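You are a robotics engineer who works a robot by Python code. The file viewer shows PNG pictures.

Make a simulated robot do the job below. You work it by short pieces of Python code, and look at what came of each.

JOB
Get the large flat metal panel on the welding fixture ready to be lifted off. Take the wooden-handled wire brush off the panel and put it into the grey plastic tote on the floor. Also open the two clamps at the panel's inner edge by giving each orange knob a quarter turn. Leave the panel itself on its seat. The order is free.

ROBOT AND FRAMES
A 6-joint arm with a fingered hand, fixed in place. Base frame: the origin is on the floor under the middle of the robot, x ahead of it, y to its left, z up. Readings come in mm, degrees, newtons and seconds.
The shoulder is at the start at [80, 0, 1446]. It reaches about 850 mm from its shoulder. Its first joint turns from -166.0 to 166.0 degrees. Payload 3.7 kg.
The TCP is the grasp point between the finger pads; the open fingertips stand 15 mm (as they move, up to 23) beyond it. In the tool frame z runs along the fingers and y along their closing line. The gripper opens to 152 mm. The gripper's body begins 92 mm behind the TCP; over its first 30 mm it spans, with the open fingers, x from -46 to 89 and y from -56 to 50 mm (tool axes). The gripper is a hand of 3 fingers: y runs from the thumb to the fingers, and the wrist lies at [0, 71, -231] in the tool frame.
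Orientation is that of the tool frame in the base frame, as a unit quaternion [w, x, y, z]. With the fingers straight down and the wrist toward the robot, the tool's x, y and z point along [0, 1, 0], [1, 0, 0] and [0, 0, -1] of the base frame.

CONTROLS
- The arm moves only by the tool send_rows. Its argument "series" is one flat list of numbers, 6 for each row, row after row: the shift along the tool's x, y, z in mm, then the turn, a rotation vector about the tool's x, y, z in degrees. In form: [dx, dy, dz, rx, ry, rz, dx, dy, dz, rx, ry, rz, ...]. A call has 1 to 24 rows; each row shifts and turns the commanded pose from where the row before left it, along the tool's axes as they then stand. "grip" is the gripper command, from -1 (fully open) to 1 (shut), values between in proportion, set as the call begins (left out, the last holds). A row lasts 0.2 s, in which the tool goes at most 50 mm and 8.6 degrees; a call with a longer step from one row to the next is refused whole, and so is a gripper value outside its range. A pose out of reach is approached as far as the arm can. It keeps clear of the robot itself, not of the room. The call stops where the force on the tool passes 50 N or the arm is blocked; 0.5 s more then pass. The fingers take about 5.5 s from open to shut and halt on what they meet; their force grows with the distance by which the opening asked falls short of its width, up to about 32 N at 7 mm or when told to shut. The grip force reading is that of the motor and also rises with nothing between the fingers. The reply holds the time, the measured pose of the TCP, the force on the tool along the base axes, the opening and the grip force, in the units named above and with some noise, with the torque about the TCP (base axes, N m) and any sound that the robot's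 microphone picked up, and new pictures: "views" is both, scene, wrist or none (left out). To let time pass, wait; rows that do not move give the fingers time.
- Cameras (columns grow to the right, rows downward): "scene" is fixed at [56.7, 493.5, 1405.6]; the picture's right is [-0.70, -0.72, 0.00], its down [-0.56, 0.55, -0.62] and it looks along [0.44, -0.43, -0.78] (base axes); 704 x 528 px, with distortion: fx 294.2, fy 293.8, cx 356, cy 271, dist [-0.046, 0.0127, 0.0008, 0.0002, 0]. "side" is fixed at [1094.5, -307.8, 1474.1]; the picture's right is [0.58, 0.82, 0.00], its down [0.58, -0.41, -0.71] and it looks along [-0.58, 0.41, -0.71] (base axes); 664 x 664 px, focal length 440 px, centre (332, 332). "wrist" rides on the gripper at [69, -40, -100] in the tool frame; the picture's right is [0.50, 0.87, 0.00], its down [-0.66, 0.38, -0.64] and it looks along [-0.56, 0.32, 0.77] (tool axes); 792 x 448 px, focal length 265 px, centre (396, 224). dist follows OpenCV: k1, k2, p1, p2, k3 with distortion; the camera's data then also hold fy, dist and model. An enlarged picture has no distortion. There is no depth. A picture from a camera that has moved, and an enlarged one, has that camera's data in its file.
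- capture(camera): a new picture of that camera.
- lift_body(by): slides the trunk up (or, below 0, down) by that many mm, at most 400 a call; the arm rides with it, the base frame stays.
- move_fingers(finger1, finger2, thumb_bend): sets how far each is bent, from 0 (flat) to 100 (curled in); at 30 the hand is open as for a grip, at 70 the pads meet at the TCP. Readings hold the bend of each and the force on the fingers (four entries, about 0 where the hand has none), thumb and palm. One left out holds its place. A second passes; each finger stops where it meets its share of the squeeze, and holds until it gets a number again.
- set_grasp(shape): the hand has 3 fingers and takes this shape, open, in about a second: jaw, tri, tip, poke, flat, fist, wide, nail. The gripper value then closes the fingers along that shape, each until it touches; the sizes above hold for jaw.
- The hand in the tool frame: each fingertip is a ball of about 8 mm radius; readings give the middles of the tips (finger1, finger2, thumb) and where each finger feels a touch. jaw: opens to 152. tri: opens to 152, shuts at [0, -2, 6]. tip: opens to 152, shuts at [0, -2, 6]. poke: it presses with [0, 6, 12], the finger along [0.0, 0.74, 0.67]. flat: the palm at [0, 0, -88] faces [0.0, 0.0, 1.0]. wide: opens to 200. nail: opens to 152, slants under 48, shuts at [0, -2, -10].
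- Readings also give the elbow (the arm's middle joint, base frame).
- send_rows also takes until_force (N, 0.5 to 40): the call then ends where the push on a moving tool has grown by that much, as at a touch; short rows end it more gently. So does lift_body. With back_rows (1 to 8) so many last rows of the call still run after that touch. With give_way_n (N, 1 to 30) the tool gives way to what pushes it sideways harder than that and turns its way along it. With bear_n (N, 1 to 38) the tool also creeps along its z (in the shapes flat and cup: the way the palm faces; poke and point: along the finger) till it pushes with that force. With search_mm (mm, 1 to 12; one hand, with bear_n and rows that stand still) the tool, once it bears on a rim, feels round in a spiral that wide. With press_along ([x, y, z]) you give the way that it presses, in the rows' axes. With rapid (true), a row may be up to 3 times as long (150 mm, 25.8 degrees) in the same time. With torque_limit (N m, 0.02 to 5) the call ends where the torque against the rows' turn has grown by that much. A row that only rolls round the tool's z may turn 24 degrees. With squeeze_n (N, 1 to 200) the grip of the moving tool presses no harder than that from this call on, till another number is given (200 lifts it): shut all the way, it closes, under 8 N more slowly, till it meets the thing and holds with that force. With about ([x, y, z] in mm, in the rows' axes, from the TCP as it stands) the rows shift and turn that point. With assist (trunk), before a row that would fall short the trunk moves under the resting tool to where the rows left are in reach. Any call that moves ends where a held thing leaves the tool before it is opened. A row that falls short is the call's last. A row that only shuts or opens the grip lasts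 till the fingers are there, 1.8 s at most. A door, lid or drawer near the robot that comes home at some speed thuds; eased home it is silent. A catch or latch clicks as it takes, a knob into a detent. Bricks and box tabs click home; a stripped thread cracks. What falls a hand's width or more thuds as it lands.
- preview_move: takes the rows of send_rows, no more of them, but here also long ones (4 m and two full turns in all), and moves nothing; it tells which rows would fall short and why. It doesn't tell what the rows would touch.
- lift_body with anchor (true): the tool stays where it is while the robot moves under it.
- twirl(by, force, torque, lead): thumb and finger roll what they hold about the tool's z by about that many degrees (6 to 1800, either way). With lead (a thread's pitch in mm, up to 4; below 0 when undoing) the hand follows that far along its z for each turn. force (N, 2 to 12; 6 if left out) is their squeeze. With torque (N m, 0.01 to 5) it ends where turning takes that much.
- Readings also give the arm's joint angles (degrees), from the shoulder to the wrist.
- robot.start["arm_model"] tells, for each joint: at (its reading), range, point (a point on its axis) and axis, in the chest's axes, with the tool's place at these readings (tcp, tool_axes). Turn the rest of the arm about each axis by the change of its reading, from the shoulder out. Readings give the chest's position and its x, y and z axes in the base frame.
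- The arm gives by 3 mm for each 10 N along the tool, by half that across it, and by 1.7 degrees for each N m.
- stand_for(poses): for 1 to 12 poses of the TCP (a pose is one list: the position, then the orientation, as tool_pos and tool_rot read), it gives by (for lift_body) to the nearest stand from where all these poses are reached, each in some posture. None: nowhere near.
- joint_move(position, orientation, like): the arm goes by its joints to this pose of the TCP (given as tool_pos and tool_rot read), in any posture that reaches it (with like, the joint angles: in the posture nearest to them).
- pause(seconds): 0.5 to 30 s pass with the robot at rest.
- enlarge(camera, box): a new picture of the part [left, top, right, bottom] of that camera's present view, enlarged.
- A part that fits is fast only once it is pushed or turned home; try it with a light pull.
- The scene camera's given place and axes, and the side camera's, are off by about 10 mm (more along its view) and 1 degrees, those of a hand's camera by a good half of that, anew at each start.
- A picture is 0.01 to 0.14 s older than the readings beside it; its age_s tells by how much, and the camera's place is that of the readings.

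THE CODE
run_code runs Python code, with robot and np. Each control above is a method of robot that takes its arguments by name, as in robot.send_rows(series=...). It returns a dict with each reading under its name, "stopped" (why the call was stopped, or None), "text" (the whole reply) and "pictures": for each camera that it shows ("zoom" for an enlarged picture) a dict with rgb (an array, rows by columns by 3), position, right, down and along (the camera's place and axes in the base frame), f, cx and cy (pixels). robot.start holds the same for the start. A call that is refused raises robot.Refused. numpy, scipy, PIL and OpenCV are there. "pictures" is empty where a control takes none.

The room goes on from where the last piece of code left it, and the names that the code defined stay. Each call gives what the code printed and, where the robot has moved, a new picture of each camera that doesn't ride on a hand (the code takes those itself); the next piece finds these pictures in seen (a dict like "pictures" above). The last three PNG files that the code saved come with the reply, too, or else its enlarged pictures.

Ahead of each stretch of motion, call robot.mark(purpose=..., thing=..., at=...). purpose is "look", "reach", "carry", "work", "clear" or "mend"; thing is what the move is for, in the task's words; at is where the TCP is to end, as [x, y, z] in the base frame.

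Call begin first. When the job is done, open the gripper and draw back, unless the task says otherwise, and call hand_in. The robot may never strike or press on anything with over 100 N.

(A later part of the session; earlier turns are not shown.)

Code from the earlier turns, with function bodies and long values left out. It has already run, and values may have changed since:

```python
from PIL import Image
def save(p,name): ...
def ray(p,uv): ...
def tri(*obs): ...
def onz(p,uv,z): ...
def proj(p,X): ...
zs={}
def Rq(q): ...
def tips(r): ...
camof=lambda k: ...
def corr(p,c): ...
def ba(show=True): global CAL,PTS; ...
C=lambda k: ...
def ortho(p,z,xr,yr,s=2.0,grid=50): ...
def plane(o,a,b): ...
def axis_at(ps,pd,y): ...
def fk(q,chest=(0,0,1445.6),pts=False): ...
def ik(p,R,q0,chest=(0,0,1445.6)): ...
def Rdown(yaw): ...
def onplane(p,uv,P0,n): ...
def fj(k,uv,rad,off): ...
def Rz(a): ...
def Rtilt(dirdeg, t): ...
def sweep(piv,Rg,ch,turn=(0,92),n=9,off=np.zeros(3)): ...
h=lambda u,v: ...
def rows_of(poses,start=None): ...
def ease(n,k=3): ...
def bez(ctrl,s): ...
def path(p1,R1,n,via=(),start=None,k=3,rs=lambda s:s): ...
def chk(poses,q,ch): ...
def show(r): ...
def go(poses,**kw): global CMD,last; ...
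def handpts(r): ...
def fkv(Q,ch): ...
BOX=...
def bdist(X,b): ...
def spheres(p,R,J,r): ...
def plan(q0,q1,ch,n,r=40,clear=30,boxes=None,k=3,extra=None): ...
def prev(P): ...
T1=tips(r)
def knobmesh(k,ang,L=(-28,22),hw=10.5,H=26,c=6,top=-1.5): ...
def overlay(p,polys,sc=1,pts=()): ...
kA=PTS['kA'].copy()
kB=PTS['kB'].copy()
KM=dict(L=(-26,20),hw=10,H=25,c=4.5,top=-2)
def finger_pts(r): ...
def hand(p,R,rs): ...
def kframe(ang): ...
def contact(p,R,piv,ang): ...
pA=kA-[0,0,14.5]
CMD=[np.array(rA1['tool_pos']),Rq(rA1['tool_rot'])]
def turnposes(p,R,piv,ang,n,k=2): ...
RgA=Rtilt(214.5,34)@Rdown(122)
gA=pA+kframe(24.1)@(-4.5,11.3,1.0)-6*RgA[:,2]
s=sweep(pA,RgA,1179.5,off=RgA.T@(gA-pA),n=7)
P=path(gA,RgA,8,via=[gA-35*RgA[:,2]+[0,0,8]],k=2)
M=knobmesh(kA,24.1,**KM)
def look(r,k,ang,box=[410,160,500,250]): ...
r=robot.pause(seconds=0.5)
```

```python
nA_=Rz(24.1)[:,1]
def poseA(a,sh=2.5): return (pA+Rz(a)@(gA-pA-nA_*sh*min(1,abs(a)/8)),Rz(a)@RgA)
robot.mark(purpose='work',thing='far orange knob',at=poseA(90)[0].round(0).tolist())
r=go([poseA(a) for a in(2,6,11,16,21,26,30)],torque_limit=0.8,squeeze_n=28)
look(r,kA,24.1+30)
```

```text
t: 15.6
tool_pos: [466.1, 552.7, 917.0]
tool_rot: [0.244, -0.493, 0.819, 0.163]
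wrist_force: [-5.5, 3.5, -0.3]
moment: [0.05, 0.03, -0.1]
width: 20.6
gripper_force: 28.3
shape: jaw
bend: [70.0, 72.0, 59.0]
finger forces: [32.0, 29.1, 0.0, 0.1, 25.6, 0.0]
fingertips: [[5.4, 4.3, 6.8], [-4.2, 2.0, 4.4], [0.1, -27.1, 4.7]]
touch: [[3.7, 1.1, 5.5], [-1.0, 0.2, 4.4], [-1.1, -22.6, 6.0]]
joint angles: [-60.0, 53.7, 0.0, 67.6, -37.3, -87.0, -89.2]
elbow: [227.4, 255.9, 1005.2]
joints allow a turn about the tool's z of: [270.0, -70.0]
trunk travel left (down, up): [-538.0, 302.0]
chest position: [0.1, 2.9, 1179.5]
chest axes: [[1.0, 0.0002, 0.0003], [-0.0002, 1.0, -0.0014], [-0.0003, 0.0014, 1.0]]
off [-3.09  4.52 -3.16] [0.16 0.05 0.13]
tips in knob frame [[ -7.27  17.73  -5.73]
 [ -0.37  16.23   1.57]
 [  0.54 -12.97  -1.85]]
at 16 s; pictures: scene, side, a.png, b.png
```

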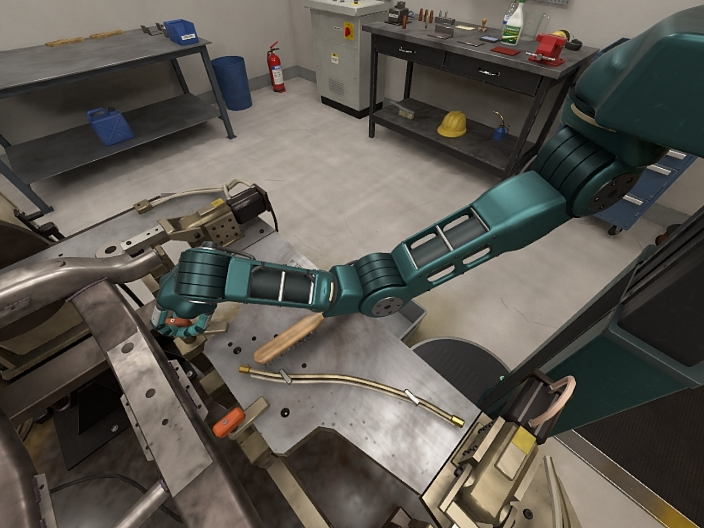

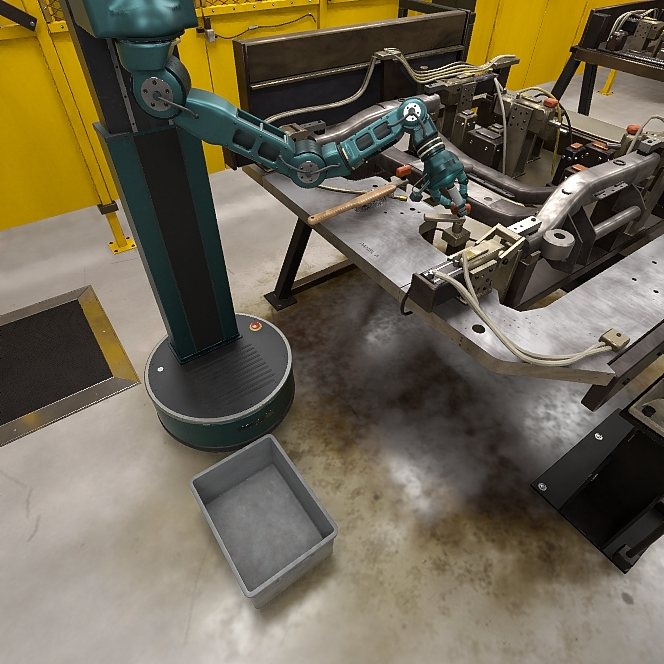

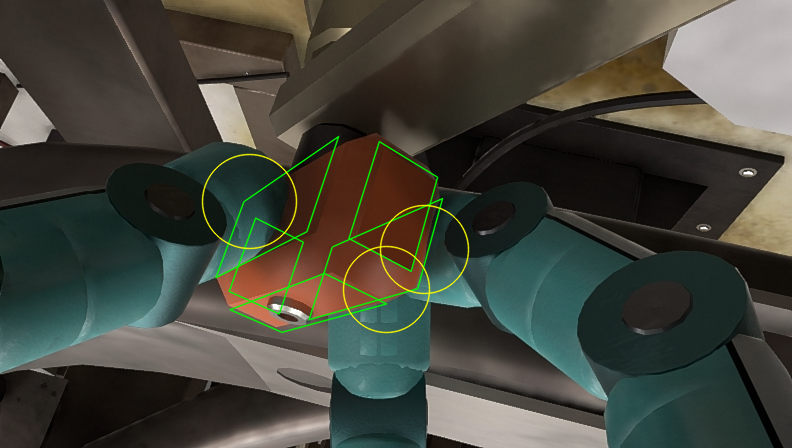

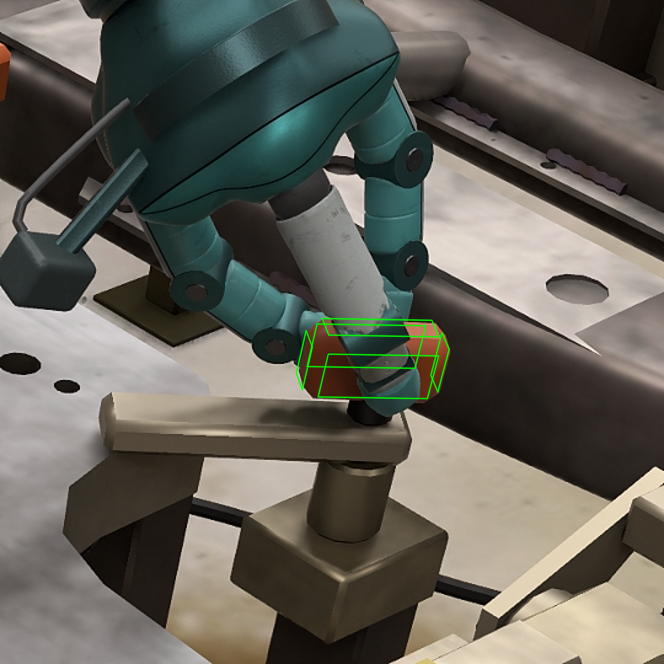

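```python
P=[poseA(30+61*s,sh=2.5-2*min(1,3*s)) for s in ease(12,2)]
r=go(P,torque_limit=0.6)
look(r,kA,24.1+90)
```

```text
t: 18.3
tool_pos: [473.5, 539.2, 917.8]
tool_rot: [-0.128, 0.84, -0.457, -0.263]
wrist_force: [-6.2, -0.8, 0.2]
moment: [-0.05, 0.0, -0.17]
width: 20.6
gripper_force: 28.1
shape: jaw
bend: [70.0, 72.0, 59.0]
finger forces: [33.3, 0.0, 0.0, 0.1, 27.0, 0.1]
fingertips: [[5.4, 4.3, 6.8], [-4.2, 2.0, 4.4], [0.1, -27.1, 4.7]]
touch: [[4.2, 0.7, 4.7], -, [-1.1, -21.7, 5.6]]
joint angles: [-44.0, 60.2, 0.0, 52.8, 19.3, -67.3, -156.1]
elbow: [308.0, 219.1, 1038.5]
joints allow a turn about the tool's z of: [50.0, -10.0]
trunk travel left (down, up): [-538.0, 302.0]
chest position: [-0.8, 1.3, 1180.7]
chest axes: [[1.0, 0.0, 0.0008], [0.0, 1.0, -0.0002], [-0.0008, 0.0002, 1.0]]
heard: click
off [-0.98  0.89 -2.36] [-0.02  0.05 -0.08]
tips in knob frame [[ -8.16  14.94  -4.94]
 [ -1.22  13.55   2.36]
 [  0.09 -15.64  -1.03]]
at 18 s; pictures: scene, side, a.png, b.png
```

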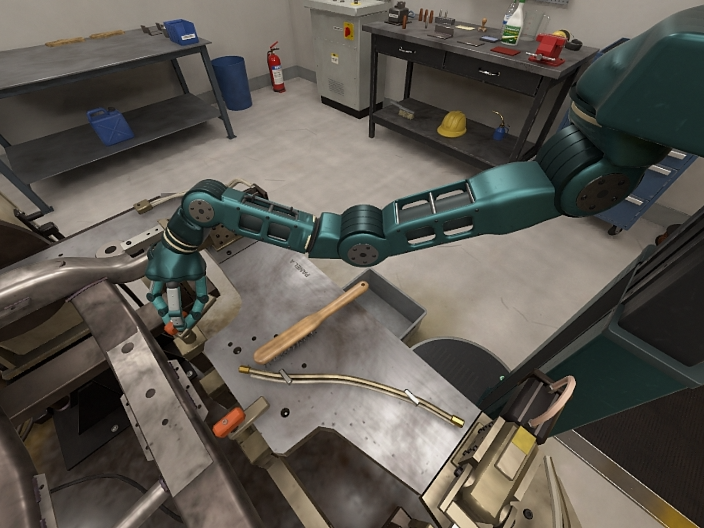

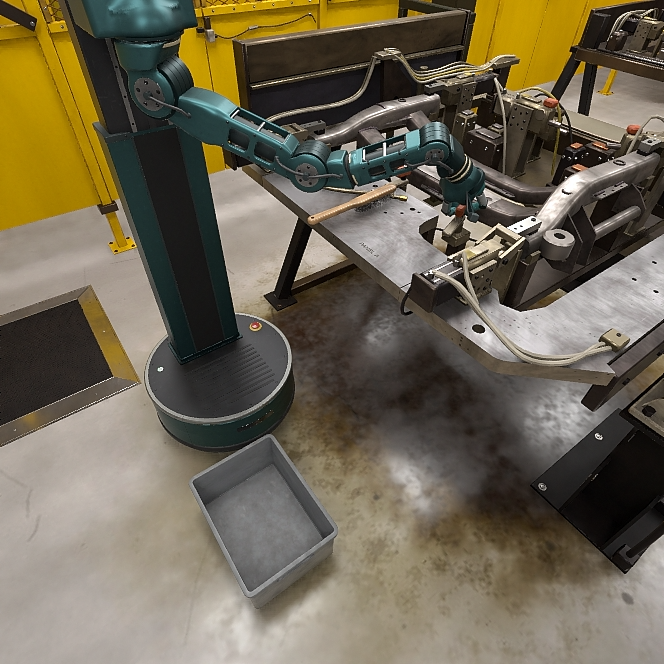

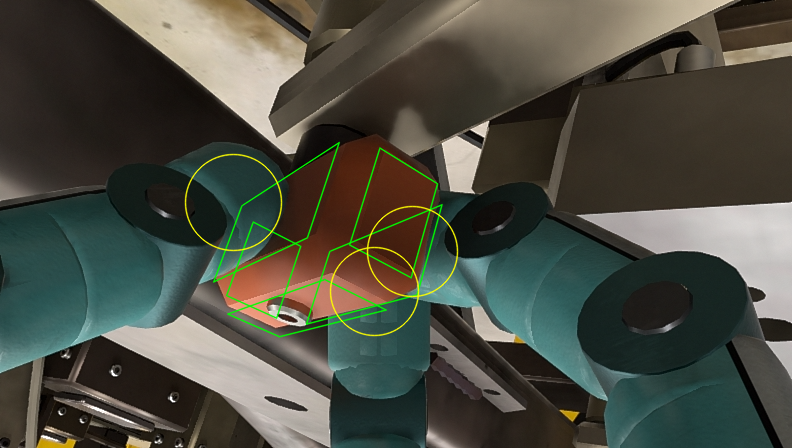

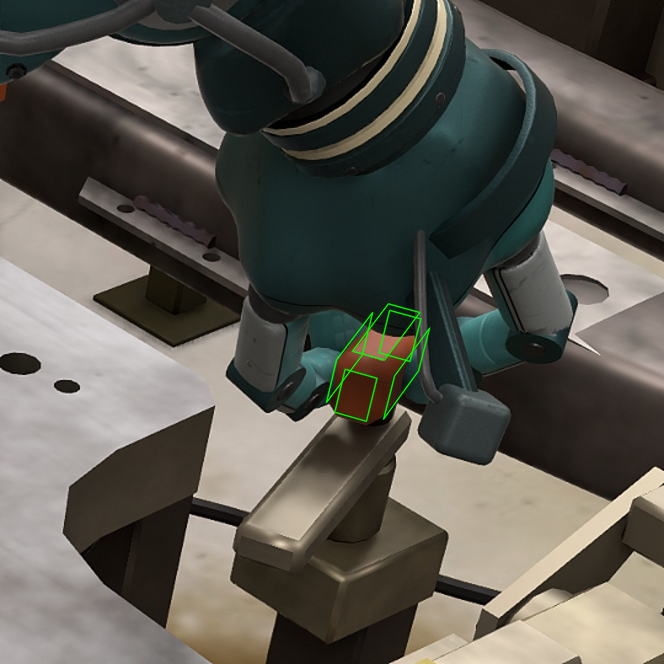

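```python
X=onz(C('dX'),(273,533),894.5);print('bar tip',X,np.degrees(np.arctan2(*(X-kA)[1::-1]))%360-204.1)
pB=kB-[0,0,14.5]
def graspB(g,t,d,c=(-3,-8.5,1.5)):
    R=Rtilt(d,t)@Rdown(g);return pB+Rz(90)@c-6*R[:,2],R
def sweep2(p,R,piv,ch,ang,n=7):
    q=[-80,65,0,45,-30,-95,-60];o=[]
    for a in np.linspace(0,ang,n):
        q=np.array(q);q[3]=max(q[3],35)
        q,e=ik(piv+Rz(a)@(p-piv),Rz(a)@R,q,(0,0,ch));o.append(np.r_[q,e])
    return np.array(o)
for ch in(1250,1290):
  for t in(16,20,24):
    for d in(255,270,285):
        p,R=graspB(120,t,d);a=sweep2(p,R,pB,ch,92);b=sweep2(p,R,pB,ch,-92)
        print(ch,t,d,'ccw',a[:,-1].max().round(),a[:,3].min().round(),a[:,5].min().round(),a[:,6].min().round(),'cw',b[:,-1].round())
zs['sB2']=robot.enlarge(camera='scene',box=[150,360,290,465])['pictures']['zoom']
Image.fromarray(ortho(C('sB2'),920,(190,330),(520,640),6,10)).save('a.png')
```

```text
bar tip [515.  467.5 894.5] 88.72588664067771
1250 16 255 ccw 13.0 36.0 -115.0 -139.0 cw [13. 12.  1.  6. 14. 20. 24.]
1250 16 270 ccw 13.0 36.0 -115.0 -139.0 cw [13. 14. 10.  2.  2.  6. 10.]
1250 16 285 ccw 9.0 34.0 -115.0 -139.0 cw [ 9. 13. 12.  8.  5.  5.  1.]
1250 20 255 ccw 20.0 45.0 -115.0 -139.0 cw [20. 22. 14.  1.  8. 17. 25.]
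1250 20 270 ccw 19.0 45.0 -115.0 -140.0 cw [19. 25. 22. 15.  7.  0.  7.]
1250 20 285 ccw 15.0 31.0 -115.0 -139.0 cw [15. 23. 25. 22. 18. 13.  6.]
1250 24 255 ccw 22.0 56.0 -115.0 -139.0 cw [22. 31. 24. 11.  3. 15. 26.]
1250 24 270 ccw 22.0 43.0 -115.0 -140.0 cw [22. 33. 33. 25. 15.  4.  5.]
1250 24 285 ccw 20.0 13.0 -115.0 -139.0 cw [20. 32. 36. 34. 29. 20. 10.]
1290 16 255 ccw 0.0 43.0 -115.0 -138.0 cw [ 0.  2.  2. 11. 19. 25. 29.]
1290 16 270 ccw 0.0 43.0 -114.0 -138.0 cw [ 0.  4.  3.  1.  7. 12. 15.]
1290 16 285 ccw 0.0 35.0 -113.0 -138.0 cw [0. 3. 5. 3. 1. 0. 2.]
1290 20 255 ccw 2.0 52.0 -115.0 -138.0 cw [ 2. 10.  6.  3. 13. 22. 30.]
1290 20 270 ccw 2.0 42.0 -115.0 -139.0 cw [ 2. 12. 13.  8.  0.  6. 13.]
1290 20 285 ccw 0.0 17.0 -115.0 -137.0 cw [ 0. 11. 15. 14. 10.  4.  0.]
1290 24 255 ccw 2.0 53.0 -115.0 -139.0 cw [ 2. 15. 14.  4.  8. 21. 31.]
1290 24 270 ccw 3.0 36.0 -115.0 -139.0 cw [ 3. 17. 21. 16.  7.  0. 11.]
1290 24 285 ccw 8.0 13.0 -115.0 -139.0 cw [ 1. 16. 23. 23. 18. 10.  0.]
at 18 s; pictures: a.png
```

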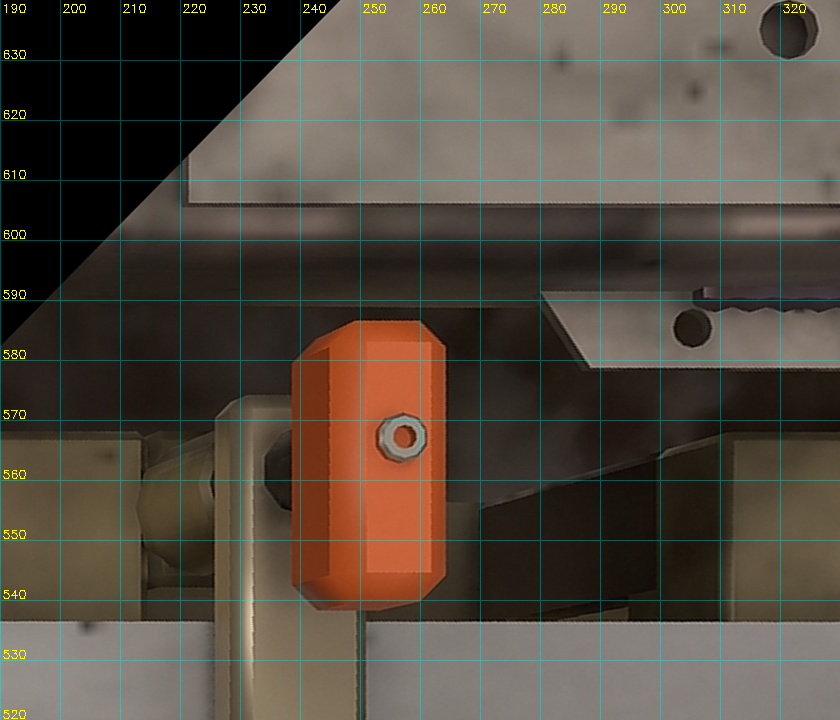

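```python
def xmd(x): return min(bdist(x,((0,598,860),(700,680,918))),bdist(x,((220,606,860),(520,665,920.5))))
for ch in(1300,1320,1340):
  for t,d in((11,255),(13,255),(13,270),(15,255),(15,270),(17,280)):
        p,R=graspB(120,t,d,(-4,-8.5,3.5));a=sweep2(p,R,pB,ch,92);b=sweep2(p,R,pB,ch,-92)
        hv=ik(p-45*R[:,2],R,a[0,:7],(0,0,ch))
        cl=[min(xmd(x)-rad for x,rad in hand(pB+Rz(an)@(p-pB),Rz(an)@R,rs)) for an,rs in((0,[33]*3),(30,[25,15,15]),(60,[25,15,15]),(90,[25,15,15]),(90,[33,24,24]))]
        print(ch,t,d,'ccw',a[:,-1].max().round(),a[:,3].min().round(),a[:,5].min().round(),'hover',hv[0][[3,5]].round(),round(hv[1]),'cw',b[:,-1].round(),np.round(cl,1))
```

```text
1300 11 255 ccw 1.0 13.0 -106.0 hover [  28. -115.] 9 cw [ 1.  9. 16. 22. 27. 29. 30.] [4.8 9.9 7.5 6.1 2.6]
1300 13 255 ccw 0.0 31.0 -111.0 hover [  31. -115.] 15 cw [ 0.  3. 11. 18. 24. 28. 30.] [ 5.8 10.1  7.7  5.8  2. ]
1300 13 270 ccw 0.0 31.0 -110.0 hover [  31. -115.] 14 cw [ 0.  0.  6. 10. 14. 17. 19.] [ 5.2 10.   7.5  4.9  0.9]
1300 15 255 ccw 0.0 40.0 -113.0 hover [  34. -115.] 21 cw [ 0.  0.  5. 14. 21. 26. 30.] [ 6.8 10.5  8.   5.4  1.5]
1300 15 270 ccw 0.0 39.0 -113.0 hover [  35. -115.] 20 cw [ 0.  0.  0.  5. 10. 14. 17.] [ 6.1 10.2  7.8  4.2  0.3]
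1300 17 280 ccw 0.0 35.0 -113.0 hover [  38. -115.] 21 cw [0. 4. 6. 4. 0. 3. 6.] [ 6.1 10.2  7.7  2.2 -0.9]
1320 11 255 ccw 5.0 13.0 -102.0 hover [  32. -115.] 4 cw [ 5. 13. 20. 26. 30. 33. 34.] [4.8 9.9 7.5 6.1 2.6]
1320 13 255 ccw 0.0 24.0 -105.0 hover [  35. -115.] 10 cw [ 0.  6. 14. 22. 27. 31. 34.] [ 5.8 10.1  7.7  5.8  2. ]
1320 13 270 ccw 0.0 23.0 -104.0 hover [  36. -115.] 8 cw [ 0.  4.  9. 14. 18. 21. 22.] [ 5.2 10.   7.5  4.9  0.9]
1320 15 255 ccw 0.0 35.0 -109.0 hover [  39. -115.] 15 cw [ 0.  0.  9. 17. 24. 30. 34.] [ 6.8 10.5  8.   5.4  1.5]
1320 15 270 ccw 0.0 34.0 -109.0 hover [  39. -115.] 13 cw [ 0.  0.  3.  9. 14. 18. 21.] [ 6.1 10.2  7.8  4.2  0.3]
1320 17 280 ccw 0.0 30.0 -109.0 hover [  42. -115.] 15 cw [ 0.  0.  0.  0.  2.  6. 10.] [ 6.1 10.2  7.7  2.2 -0.9]
1340 11 255 ccw 9.0 13.0 -99.0 hover [  33. -114.] 0 cw [ 9. 17. 24. 30. 34. 37. 38.] [4.8 9.9 7.5 6.1 2.6]
1340 13 255 ccw 2.0 13.0 -100.0 hover [  39. -115.] 2 cw [ 2. 11. 19. 26. 31. 35. 38.] [ 5.8 10.1  7.7  5.8  2. ]
1340 13 270 ccw 3.0 13.0 -98.0 hover [  40. -115.] 1 cw [ 3.  8. 13. 18. 22. 25. 26.] [ 5.2 10.   7.5  4.9  0.9]
1340 15 255 ccw 0.0 28.0 -104.0 hover [  43. -115.] 7 cw [ 0.  5. 13. 21. 28. 34. 38.] [ 6.8 10.5  8.   5.4  1.5]
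1340 15 270 ccw 0.0 27.0 -103.0 hover [  44. -115.] 5 cw [ 0.  2.  7. 13. 18. 22. 25.] [ 6.1 10.2  7.8  4.2  0.3]
1340 17 280 ccw 0.0 19.0 -105.0 hover [  46. -115.] 6 cw [ 0.  0.  0.  3.  7. 10. 14.] [ 6.1 10.2  7.7  2.2 -0.9]
at 18 s; pictures: none, as the robot has not moved
```

```python
robot.mark(purpose='clear',thing='far orange knob',at=(CMD[0]+[0,0,148]).round(0).tolist())
r=go([(CMD[0],CMD[1])],grip=0.3)
print((tips(r)-pA)@Rz(114))
if max(r['finger forces'])<1 and r['width']>42:
    r=robot.lift_body(by=148);print(r['text']);CMD[0]=CMD[0]+[0,0,148]
zs['sX']=robot.enlarge(camera='scene',box=[140,280,300,400])['pictures']['zoom']
Image.fromarray(overlay(C('sX'),knobmesh(kA,114.1,**KM))).save('a.png')
```

```text
t: 21.1
tool_pos: [473.3, 539.4, 917.7]
tool_rot: [-0.129, 0.838, -0.459, -0.264]
wrist_force: [-0.6, -0.5, 0.7]
mean force: [-0.61, 0.0, 0.21]
moment: [0.03, -0.03, -0.02]
width: 54.4
gripper_force: 0.1
shape: jaw
bend: [56.0, 56.0, 56.0]
finger forces: [0.0, 0.0, 0.0, 0.1, 0.0, 0.0]
fingertips: [[30.1, 17.7, 5.9], [-30.2, 18.2, 5.3], [0.4, -35.8, 6.2]]
joint angles: [-44.1, 60.0, 0.0, 53.3, 19.1, -67.5, -155.7]
elbow: [307.4, 217.3, 1041.0]
joints allow a turn about the tool's z of: [50.0, -10.0]
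trunk travel left (down, up): [-540.0, 300.0]
chest position: [-0.9, 0.4, 1179.2]
chest axes: [[1.0, 0.0, 0.0], [0.0, 1.0, -0.0002], [0.0, 0.0002, 1.0]]
off [-1.18  1.09 -2.46] [ 0.1   0.19 -0.39]
[[-30.71  25.32 -17.8 ]
 [ 18.29  32.71  16.55]
 [  2.19 -24.03  -2.78]]
t: 23.5
tool_pos: [473.9, 538.7, 1066.3]
tool_rot: [-0.129, 0.838, -0.459, -0.264]
wrist_force: [-0.4, 1.4, 0.6]
moment: [-0.03, 0.01, 0.0]
width: 54.0
gripper_force: 0.0
shape: jaw
bend: [56.0, 56.0, 56.0]
finger forces: [0.0, 0.1, 0.1, 0.1, 0.1, 0.0]
fingertips: [[30.1, 17.7, 5.9], [-30.2, 18.2, 5.3], [-0.1, -35.3, 5.9]]
joint angles: [-44.1, 60.0, 0.0, 53.4, 19.0, -67.6, -155.7]
elbow: [306.3, 216.2, 1186.0]
trunk travel left (down, up): [-688.0, 152.0]
chest position: [-0.5, 1.1, 1326.8]
chest axes: [[1.0, 0.0, -0.0002], [0.0, 1.0, -0.0003], [0.0002, 0.0003, 1.0]]
at 23 s; pictures: scene, side, a.png
```

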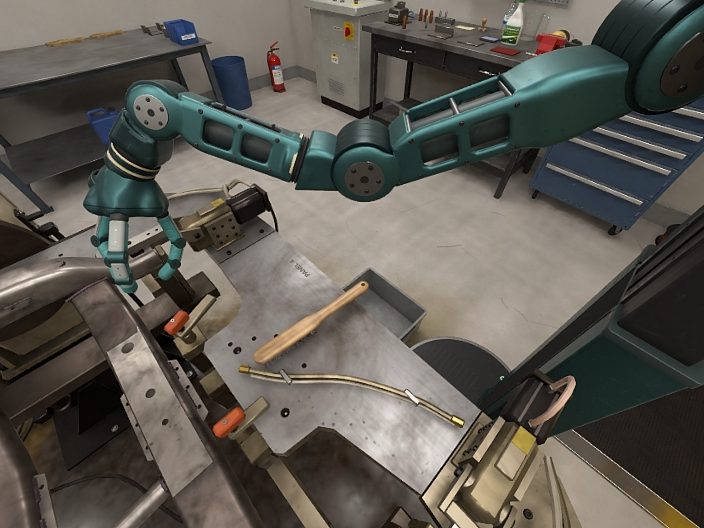

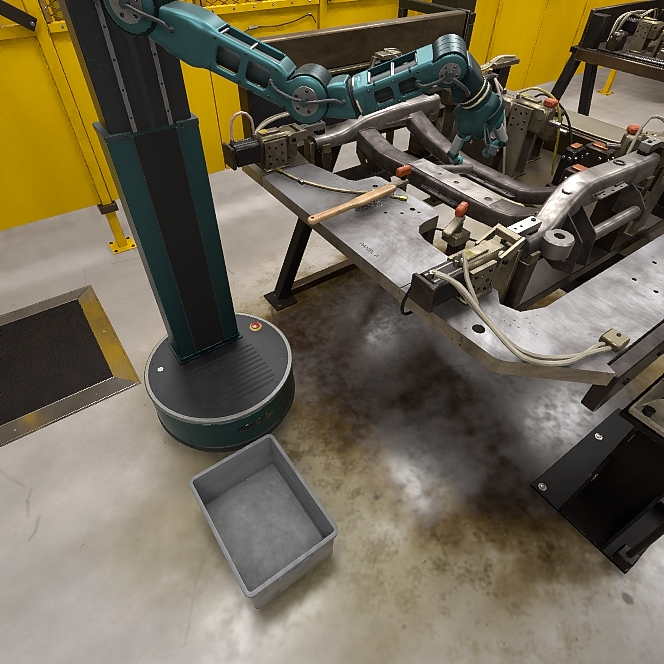

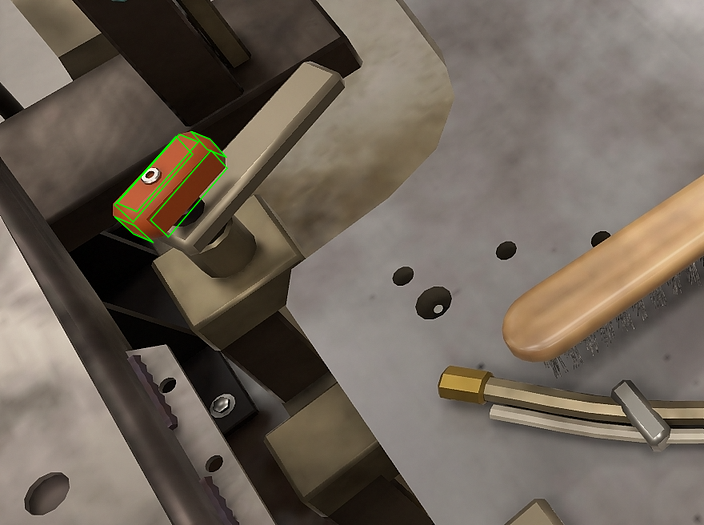

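```python
CH=1327.3
print(CMD[0],fk(np.array(r['joint angles']),(0,0,CH))[0])
CMD=[CMD[0]+[-0.8,0.7,-2.1],Rq(r['tool_rot'])]
gB,RgB=graspB(120,15,265,(-4,-8.5,3.0))
hovB=gB+[3,-6,38];RhB=Rtilt(265,15)@Rdown(135)
qh,e=ik(hovB,RhB,[-80,60,0,45,-30,-105,-70],(0,0,CH));print(qh,e)
P=plan(r['joint angles'],qh,CH,14,r=35,clear=15)
P2=path(gB,RgB,5,via=[gB+[0,-1,20]],start=P[-1],k=2,rs=lambda s:min(1,s*1.2))
chk(P2,qh,CH)
K=Rz(90)
for p,R in P2:
    H=hand(p,R,[34]*3)
    print(p.round(0),[round(min(bdist(K.T@(x-pB),b)-rad for x,rad in H),1) for b in(((-26,-10,-12.5),(20,10,12.5)),((-65,-12,-36),(14,12,-19)))],round(min(xmd(x)-rad for x,rad in H),1),round(min(bdist(x,BOX['brush'])-rad for x,rad in H),1))
prev(P+P2)
```

```text
[ 474.48  538.31 1068.16] [ 471.92  538.85 1066.04]
[ -76.79   54.08    0.     53.27  -33.83 -112.05  -65.84] 1.3821948320937892e-13
[ 467.  540. 1063.] [ -45.   59.   55.   17.  -69. -153.] 94 pneu
[ 457.  543. 1058.] [ -47.   58.   57.   12.  -71. -147.] 95 kA
[ 441.  547. 1050.] [ -49.   57.   59.    5.  -74. -139.] 91 kA
[ 425.  550. 1042.] [ -52.   56.   61.   -1.  -78. -131.] 86 kA
[ 408.  553. 1033.] [ -55.   55.   63.   -7.  -81. -124.] 78 kA
[ 391.  555. 1025.] [ -58.   54.   63.  -12.  -85. -117.] 74 kA
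[ 373.  557. 1017.] [ -61.   54.   63.  -17.  -89. -110.] 75 kA
[ 355.  558. 1009.] [ -63.   53.   63.  -22.  -93. -103.] 71 xm
[ 337.  558. 1001.] [-66.  53.  62. -26. -97. -96.] 56 kB
[319. 558. 992.] [ -69.   53.   61.  -29. -101.  -89.] 38 kB
[300. 558. 984.] [ -72.   53.   59.  -31. -105.  -81.] 24 kB
[281. 556. 975.] [ -74.   54.   56.  -33. -109.  -74.] 16 kB
[269. 554. 969.] [ -76.   54.   54.  -34. -111.  -69.] 11 kB
[263. 553. 966.] [ -77.   54.   53.  -34. -112.  -66.] 11 kB
[262. 555. 961.] [ -77.   55.    0.   51.  -33. -112.  -63.] 0.0
[261. 557. 952.] [ -77.   56.    0.   46.  -31. -111.  -57.] 0.0
[260. 558. 942.] [ -76.   58.    0.   40.  -28. -110.  -51.] 0.0
[260. 559. 933.] [ -76.   60.    0.   35.  -26. -108.  -46.] 0.0
[260. 559. 928.] [ -76.   60.    0.   33.  -26. -107.  -45.] 0.0
[262. 555. 961.] [np.float64(15.6), np.float64(44.8)] 38.1 36.0
[261. 557. 952.] [np.float64(9.9), np.float64(35.0)] 28.7 29.3
[260. 558. 942.] [np.float64(6.5), np.float64(24.8)] 19.3 23.8
[260. 559. 933.] [np.float64(6.4), np.float64(15.0)] 10.1 19.1
[260. 559. 928.] [np.float64(6.5), np.float64(11.1)] 5.7 16.6
max step 20.8 6.68
every row is in reach
fingertips at the last pose, as now bent (base frame): [[224.0, 561.0, 921.0], [275.0, 590.0, 930.0], [276.0, 531.0, 915.0]]
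at 23 s; pictures: scene, side
```

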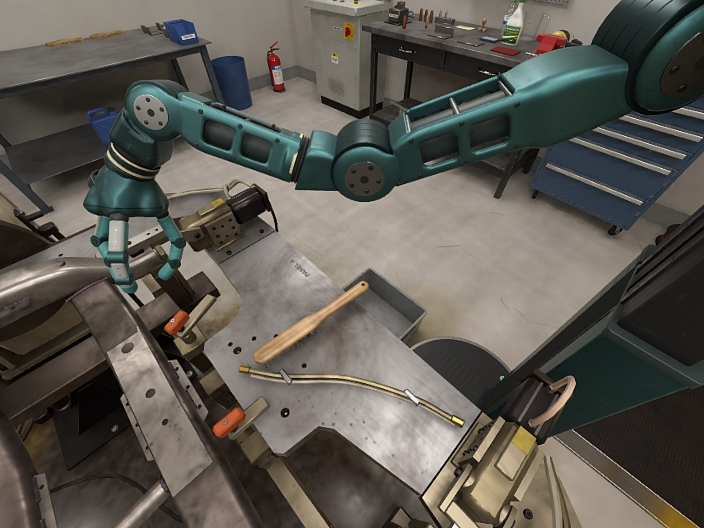

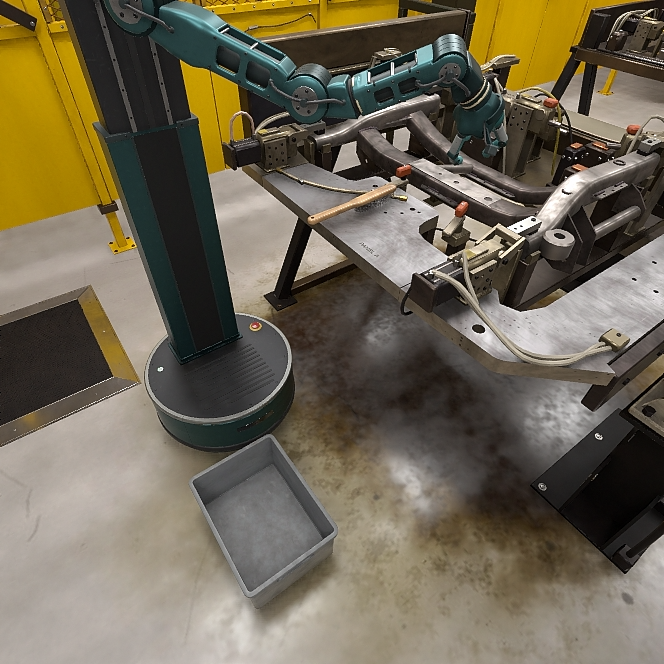

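```python
robot.mark(purpose='reach',thing='near orange knob',at=gB.round(0).tolist())
r=go(P)
def look(r,k,ang,box=[360,125,450,215],wbox=[230,70,580,268]):
    zs['wX']=robot.enlarge(camera='wrist',box=wbox)['pictures']['zoom']
    zs['dX']=robot.enlarge(camera='side',box=box)['pictures']['zoom']
    M=knobmesh(k,ang,**KM)
    Image.fromarray(overlay(C('wX'),M,pts=[(t,8) for t in tips(r)])).save('a.png');Image.fromarray(overlay(C('dX'),M,pts=[(t,8) for t in tips(r)])).save('b.png')
    print('tips in knob frame',(tips(r)-k+[0,0,14.5])@Rz(ang))
look(r,kB,90)
```

```text
t: 26.6
tool_pos: [261.5, 552.5, 966.1]
tool_rot: [0.06, -0.379, 0.916, 0.115]
wrist_force: [-0.5, -0.1, -1.0]
moment: [0.01, 0.01, 0.01]
width: 54.0
gripper_force: 0.1
shape: jaw
bend: [56.0, 56.0, 56.0]
finger forces: [0.0, 0.1, 0.1, 0.0, 0.1, 0.0]
fingertips: [[30.1, 17.7, 5.9], [-30.2, 18.2, 5.3], [-0.1, -35.3, 5.9]]
joint angles: [-76.8, 53.8, 0.0, 54.1, -33.9, -112.5, -66.1]
elbow: [145.9, 286.6, 1154.4]
joints allow a turn about the tool's z of: [10.0, -110.0]
trunk travel left (down, up): [-688.0, 152.0]
chest position: [-0.8, 0.9, 1326.8]
chest axes: [[1.0, 0.0, 0.0], [0.0, 1.0, -0.0002], [0.0, 0.0002, 1.0]]
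off [-1.   -0.98  0.4 ] [-0.09  0.   -0.05]
tips in knob frame [[-19.36  23.27  38.48]
 [ 21.88 -18.89  51.03]
 [-35.17 -35.58  35.68]]
at 27 s; pictures: scene, side, a.png, b.png
```

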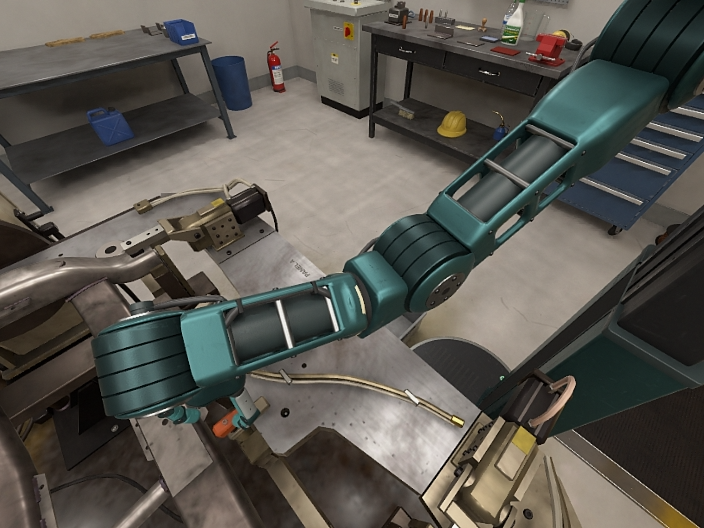

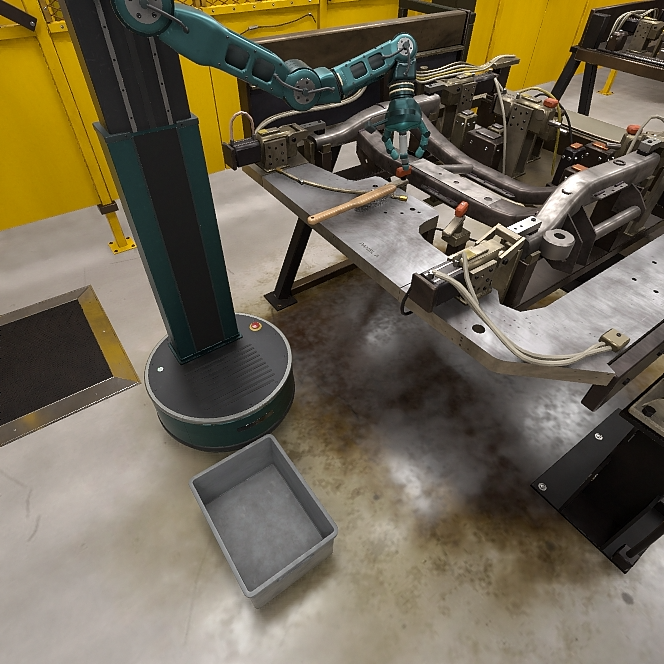

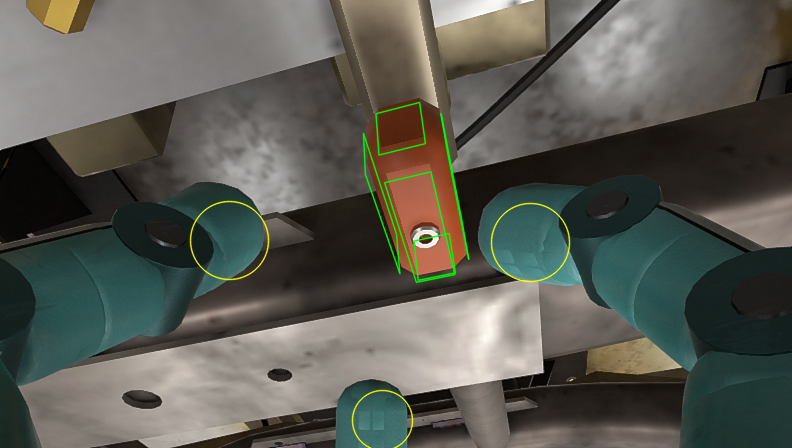

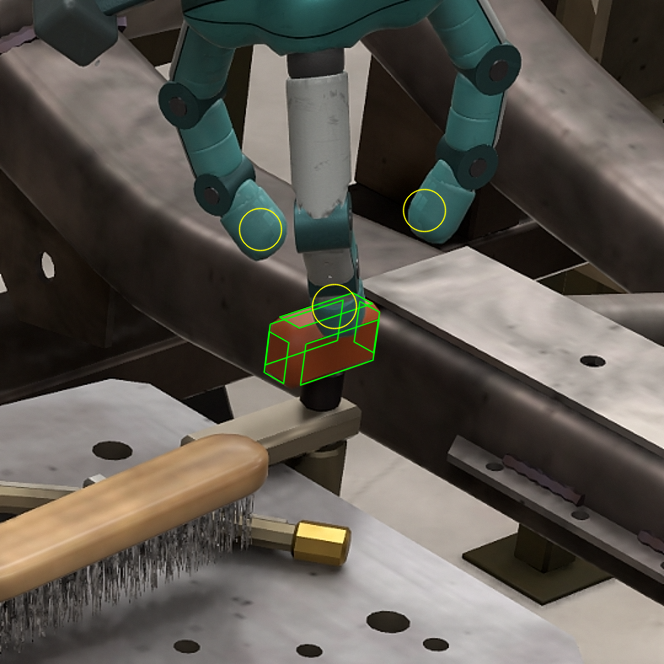

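```python
CMD[0]=CMD[0]+[-0.8,-0.5,-0.3]
P2=path(gB,RgB,5,via=[gB+[0,-1,20]],k=2,rs=lambda s:min(1,s*1.2))
r=go(P2,grip=0.38)
print((tips(r)-pB)@Rz(90))
if r['stopped'] is None and max(r['finger forces'])<1.5:
    r=robot.move_fingers(finger1=67,finger2=67,thumb_bend=67);print(r['text'])
look(r,kB,90)
```

```text
t: 28.1
tool_pos: [260.7, 559.0, 927.7]
tool_rot: [0.046, -0.259, 0.957, 0.12]
wrist_force: [0.5, -0.2, -0.4]
moment: [0.02, 0.01, -0.01]
width: 46.2
gripper_force: 0.0
shape: jaw
bend: [58.0, 58.0, 58.0]
finger forces: [0.1, 0.1, 0.0, 0.0, 0.1, 0.1]
fingertips: [[27.1, 16.1, 5.3], [-27.3, 15.4, 6.3], [0.3, -32.0, 6.1]]
joint angles: [-76.1, 60.3, 0.0, 32.6, -25.8, -107.1, -45.7]
elbow: [158.0, 306.2, 1191.1]
joints allow a turn about the tool's z of: [10.0, -120.0]
trunk travel left (down, up): [-688.0, 152.0]
chest position: [-0.8, 0.9, 1326.8]
chest axes: [[1.0, 0.0, 0.0], [0.0, 1.0, -0.0002], [0.0, 0.0002, 1.0]]
off [ 1.2  -0.48 -0.  ] [-0.25 -0.26  0.25]
[[ -4.35  21.81   2.91]
 [ 21.7  -25.44   9.97]
 [-31.41 -25.69  -3.74]]
t: 29.3
tool_pos: [259.2, 559.1, 929.1]
tool_rot: [0.045, -0.26, 0.957, 0.122]
wrist_force: [-2.6, 0.0, 1.7]
mean force: [-1.85, -0.42, 1.54]
moment: [0.0, 0.11, 0.03]
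width: 18.2
gripper_force: 8.5
shape: fingers
bend: [60.0, 68.0, 67.0]
finger forces: [9.6, 3.7, 0.1, 0.0, 4.1, 0.0]
fingertips: [[20.6, 11.7, 11.2], [-10.6, 6.4, 5.9], [-0.3, -13.2, 4.5]]
touch: [[17.3, 9.2, 10.9], [-4.8, 9.3, 4.3], [5.0, -9.2, 5.9]]
joint angles: [-76.1, 60.3, 0.0, 32.8, -25.7, -107.3, -45.9]
elbow: [157.6, 304.4, 1186.7]
trunk travel left (down, up): [-688.0, 152.0]
chest position: [-0.7, -1.3, 1327.3]
chest axes: [[1.0, 0.0001, 0.0004], [-0.0001, 1.0, 0.0002], [-0.0004, -0.0002, 1.0]]
tips in knob frame [[ -3.3   15.36  -1.25]
 [  6.09 -14.07   7.42]
 [-15.65 -15.13   3.12]]
at 29 s; pictures: scene, side, a.png, b.png
```

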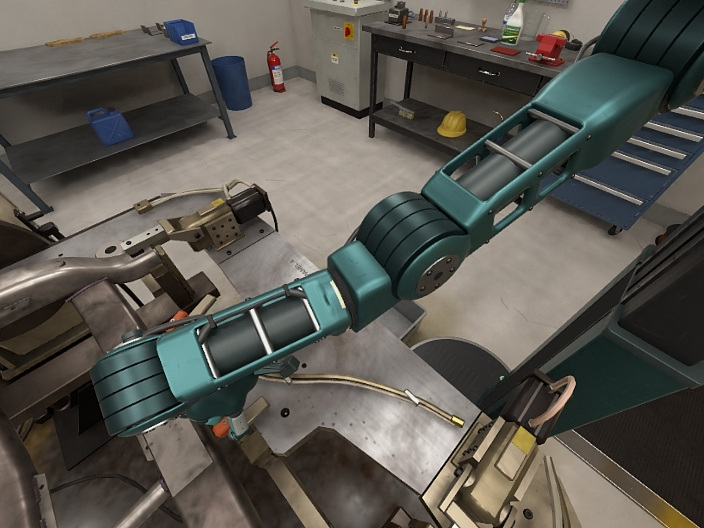

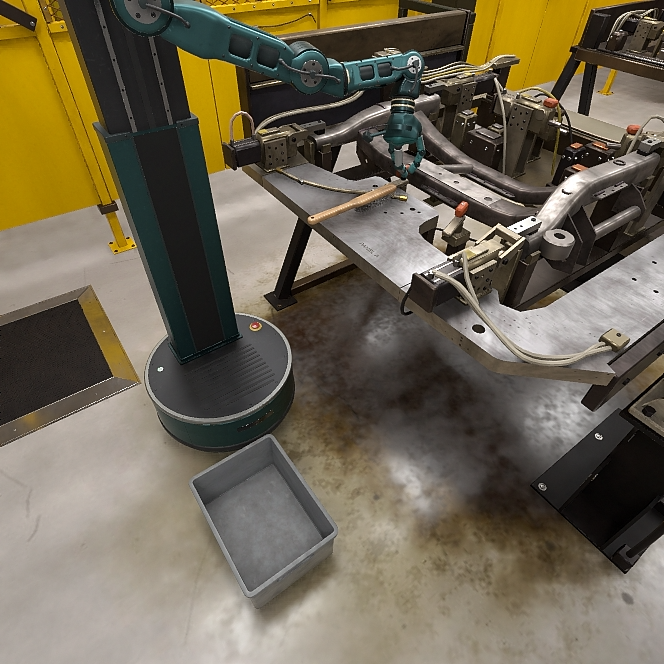

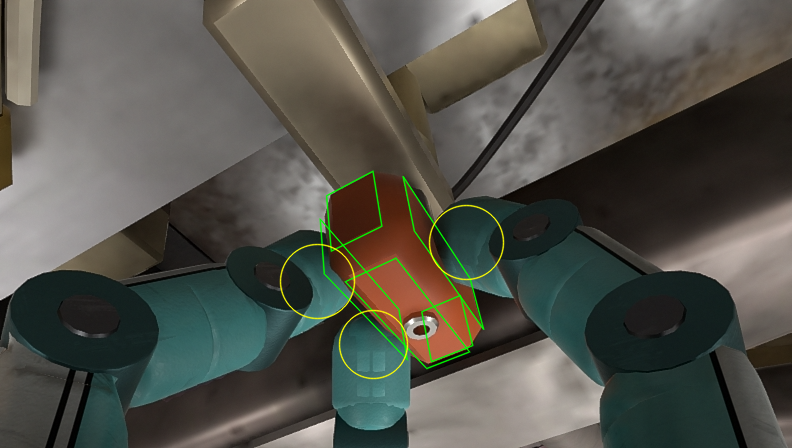

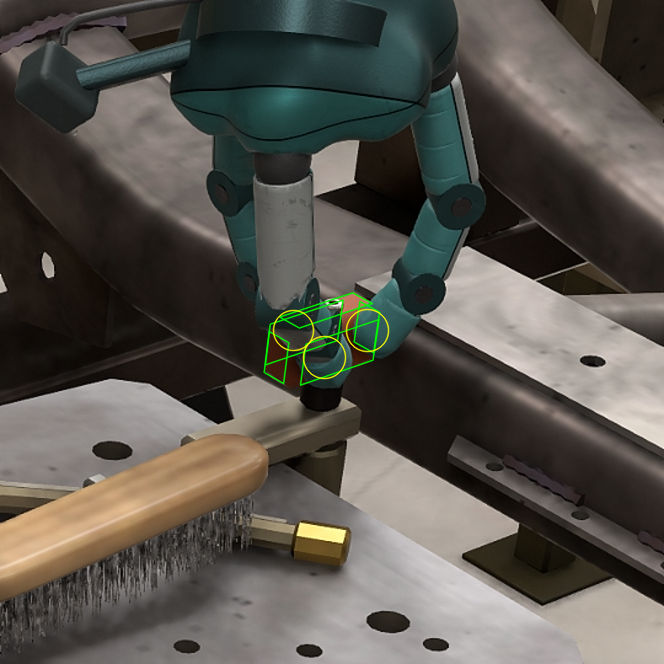

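```python
r=robot.move_fingers(finger1=74,finger2=69,thumb_bend=69);print(r['text'])
def poseB(a): return (pB+Rz(a)@(gB-pB),Rz(a)@RgB)
robot.mark(purpose='work',thing='near orange knob',at=poseB(90)[0].round(0).tolist())
if r['stopped'] is None and r['finger forces'][0]>8:
    r=go([poseB(a) for a in(2,5,8,12,16,20)],torque_limit=0.45)
look(r,kB,110)
```

```text
t: 30.4
tool_pos: [259.1, 559.4, 929.3]
tool_rot: [0.044, -0.258, 0.957, 0.122]
wrist_force: [-1.1, 1.0, 0.4]
mean force: [-0.72, -0.38, 2.16]
moment: [0.03, 0.15, 0.01]
width: 17.6
gripper_force: 12.1
shape: fingers
bend: [60.0, 69.0, 68.0]
finger forces: [12.1, 5.7, 0.0, 0.0, 5.9, 0.1]
fingertips: [[22.2, 12.9, 11.1], [-8.8, 4.8, 6.4], [-0.1, -11.4, 5.4]]
touch: [[16.9, 9.5, 10.6], [-4.0, 7.9, 6.0], [5.5, -8.5, 5.4]]
joint angles: [-76.0, 60.3, 0.0, 32.7, -25.7, -107.2, -45.8]
elbow: [155.3, 302.9, 1189.1]
trunk travel left (down, up): [-688.0, 152.0]
chest position: [-0.4, -0.9, 1327.3]
chest axes: [[1.0, -0.0001, 0.0002], [0.0001, 1.0, -0.0001], [-0.0002, 0.0001, 1.0]]
t: 32.2
tool_pos: [261.5, 562.4, 928.8]
tool_rot: [0.02, -0.415, 0.901, 0.129]
wrist_force: [1.2, -0.3, 0.4]
moment: [-0.03, 0.09, -0.18]
width: 18.0
gripper_force: 11.4
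shape: fingers
bend: [59.0, 68.0, 70.0]
finger forces: [10.6, 11.5, 0.0, 0.0, 0.3, 0.0]
fingertips: [[23.0, 12.8, 10.7], [-9.6, 5.4, 6.7], [-0.5, -11.0, 7.1]]
touch: [[18.3, 9.7, 11.2], [-5.2, 9.0, 6.6], -]
joint angles: [-75.3, 56.4, 0.0, 41.2, -28.8, -102.0, -66.2]
elbow: [157.6, 295.5, 1168.0]
joints allow a turn about the tool's z of: [20.0, -100.0]
trunk travel left (down, up): [-688.0, 152.0]
chest position: [-0.2, -0.3, 1326.1]
chest axes: [[1.0, -0.0001, -0.0003], [0.0001, 1.0, 0.0], [0.0003, 0.0, 1.0]]
off [ 0.61 -0.28  1.1 ] [-0.11  0.36 -0.49]
tips in knob frame [[ -3.35  17.28  -0.97]
 [  4.81 -14.64   5.96]
 [-13.21 -14.84   0.73]]
at 32 s; pictures: scene, side, a.png, b.png
```

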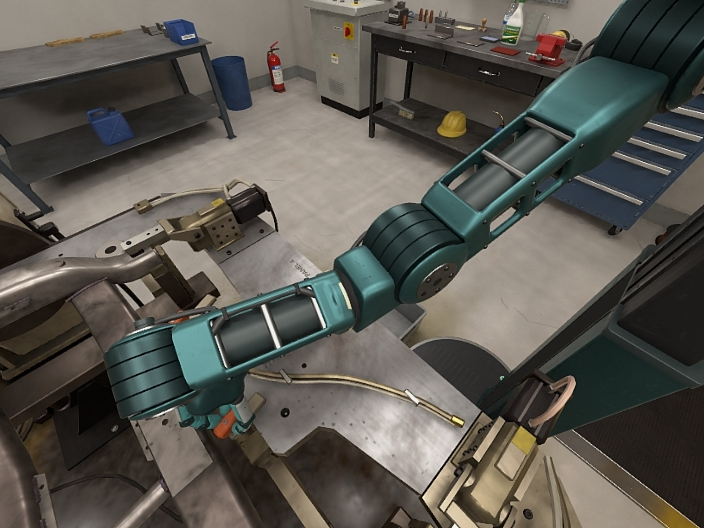

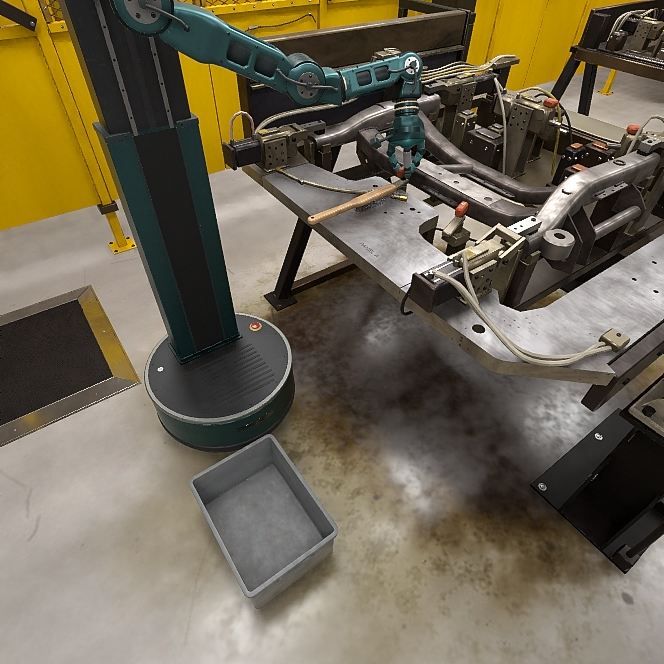

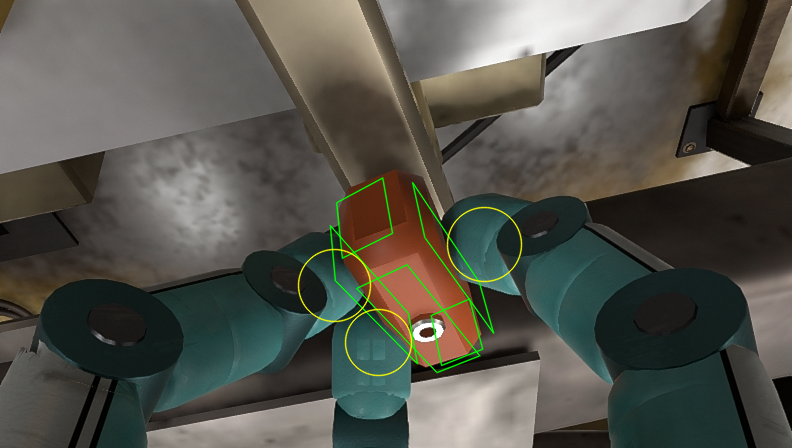

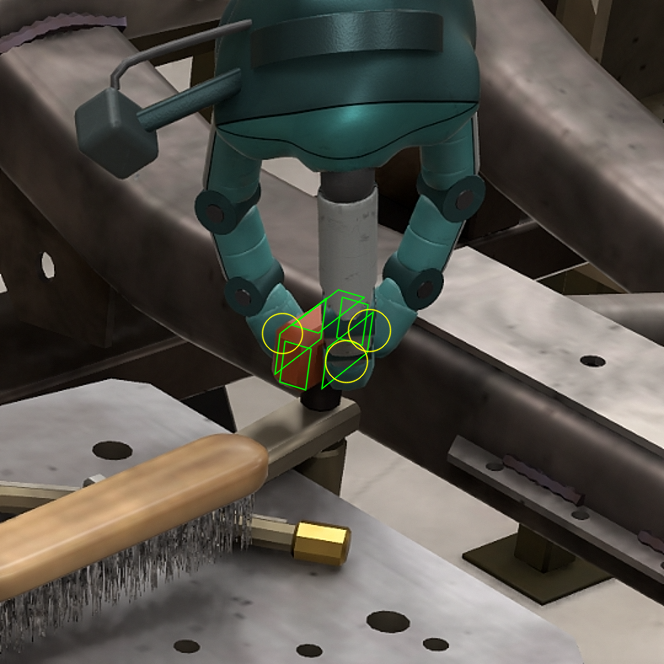

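```python
def barview():
    zs['wF']=robot.enlarge(camera='wrist',box=[200,0,590,220])['pictures']['zoom']
    zs['sF']=robot.enlarge(camera='scene',box=[185,370,295,452])['pictures']['zoom']
    Image.fromarray(np.hstack([ortho(C('wF'),897.5,(215,335),(485,605),5,10),ortho(C('sF'),897.5,(215,335),(485,605),5,10)])).save('c.png')
barview()
print(tri((C('sB'),(515,88)),(C('dB'),(880-664,366))))
```

```text
(array([254.4, 502.5, 900. ]), [4.1, 4.1])
at 32 s; pictures: c.png
```

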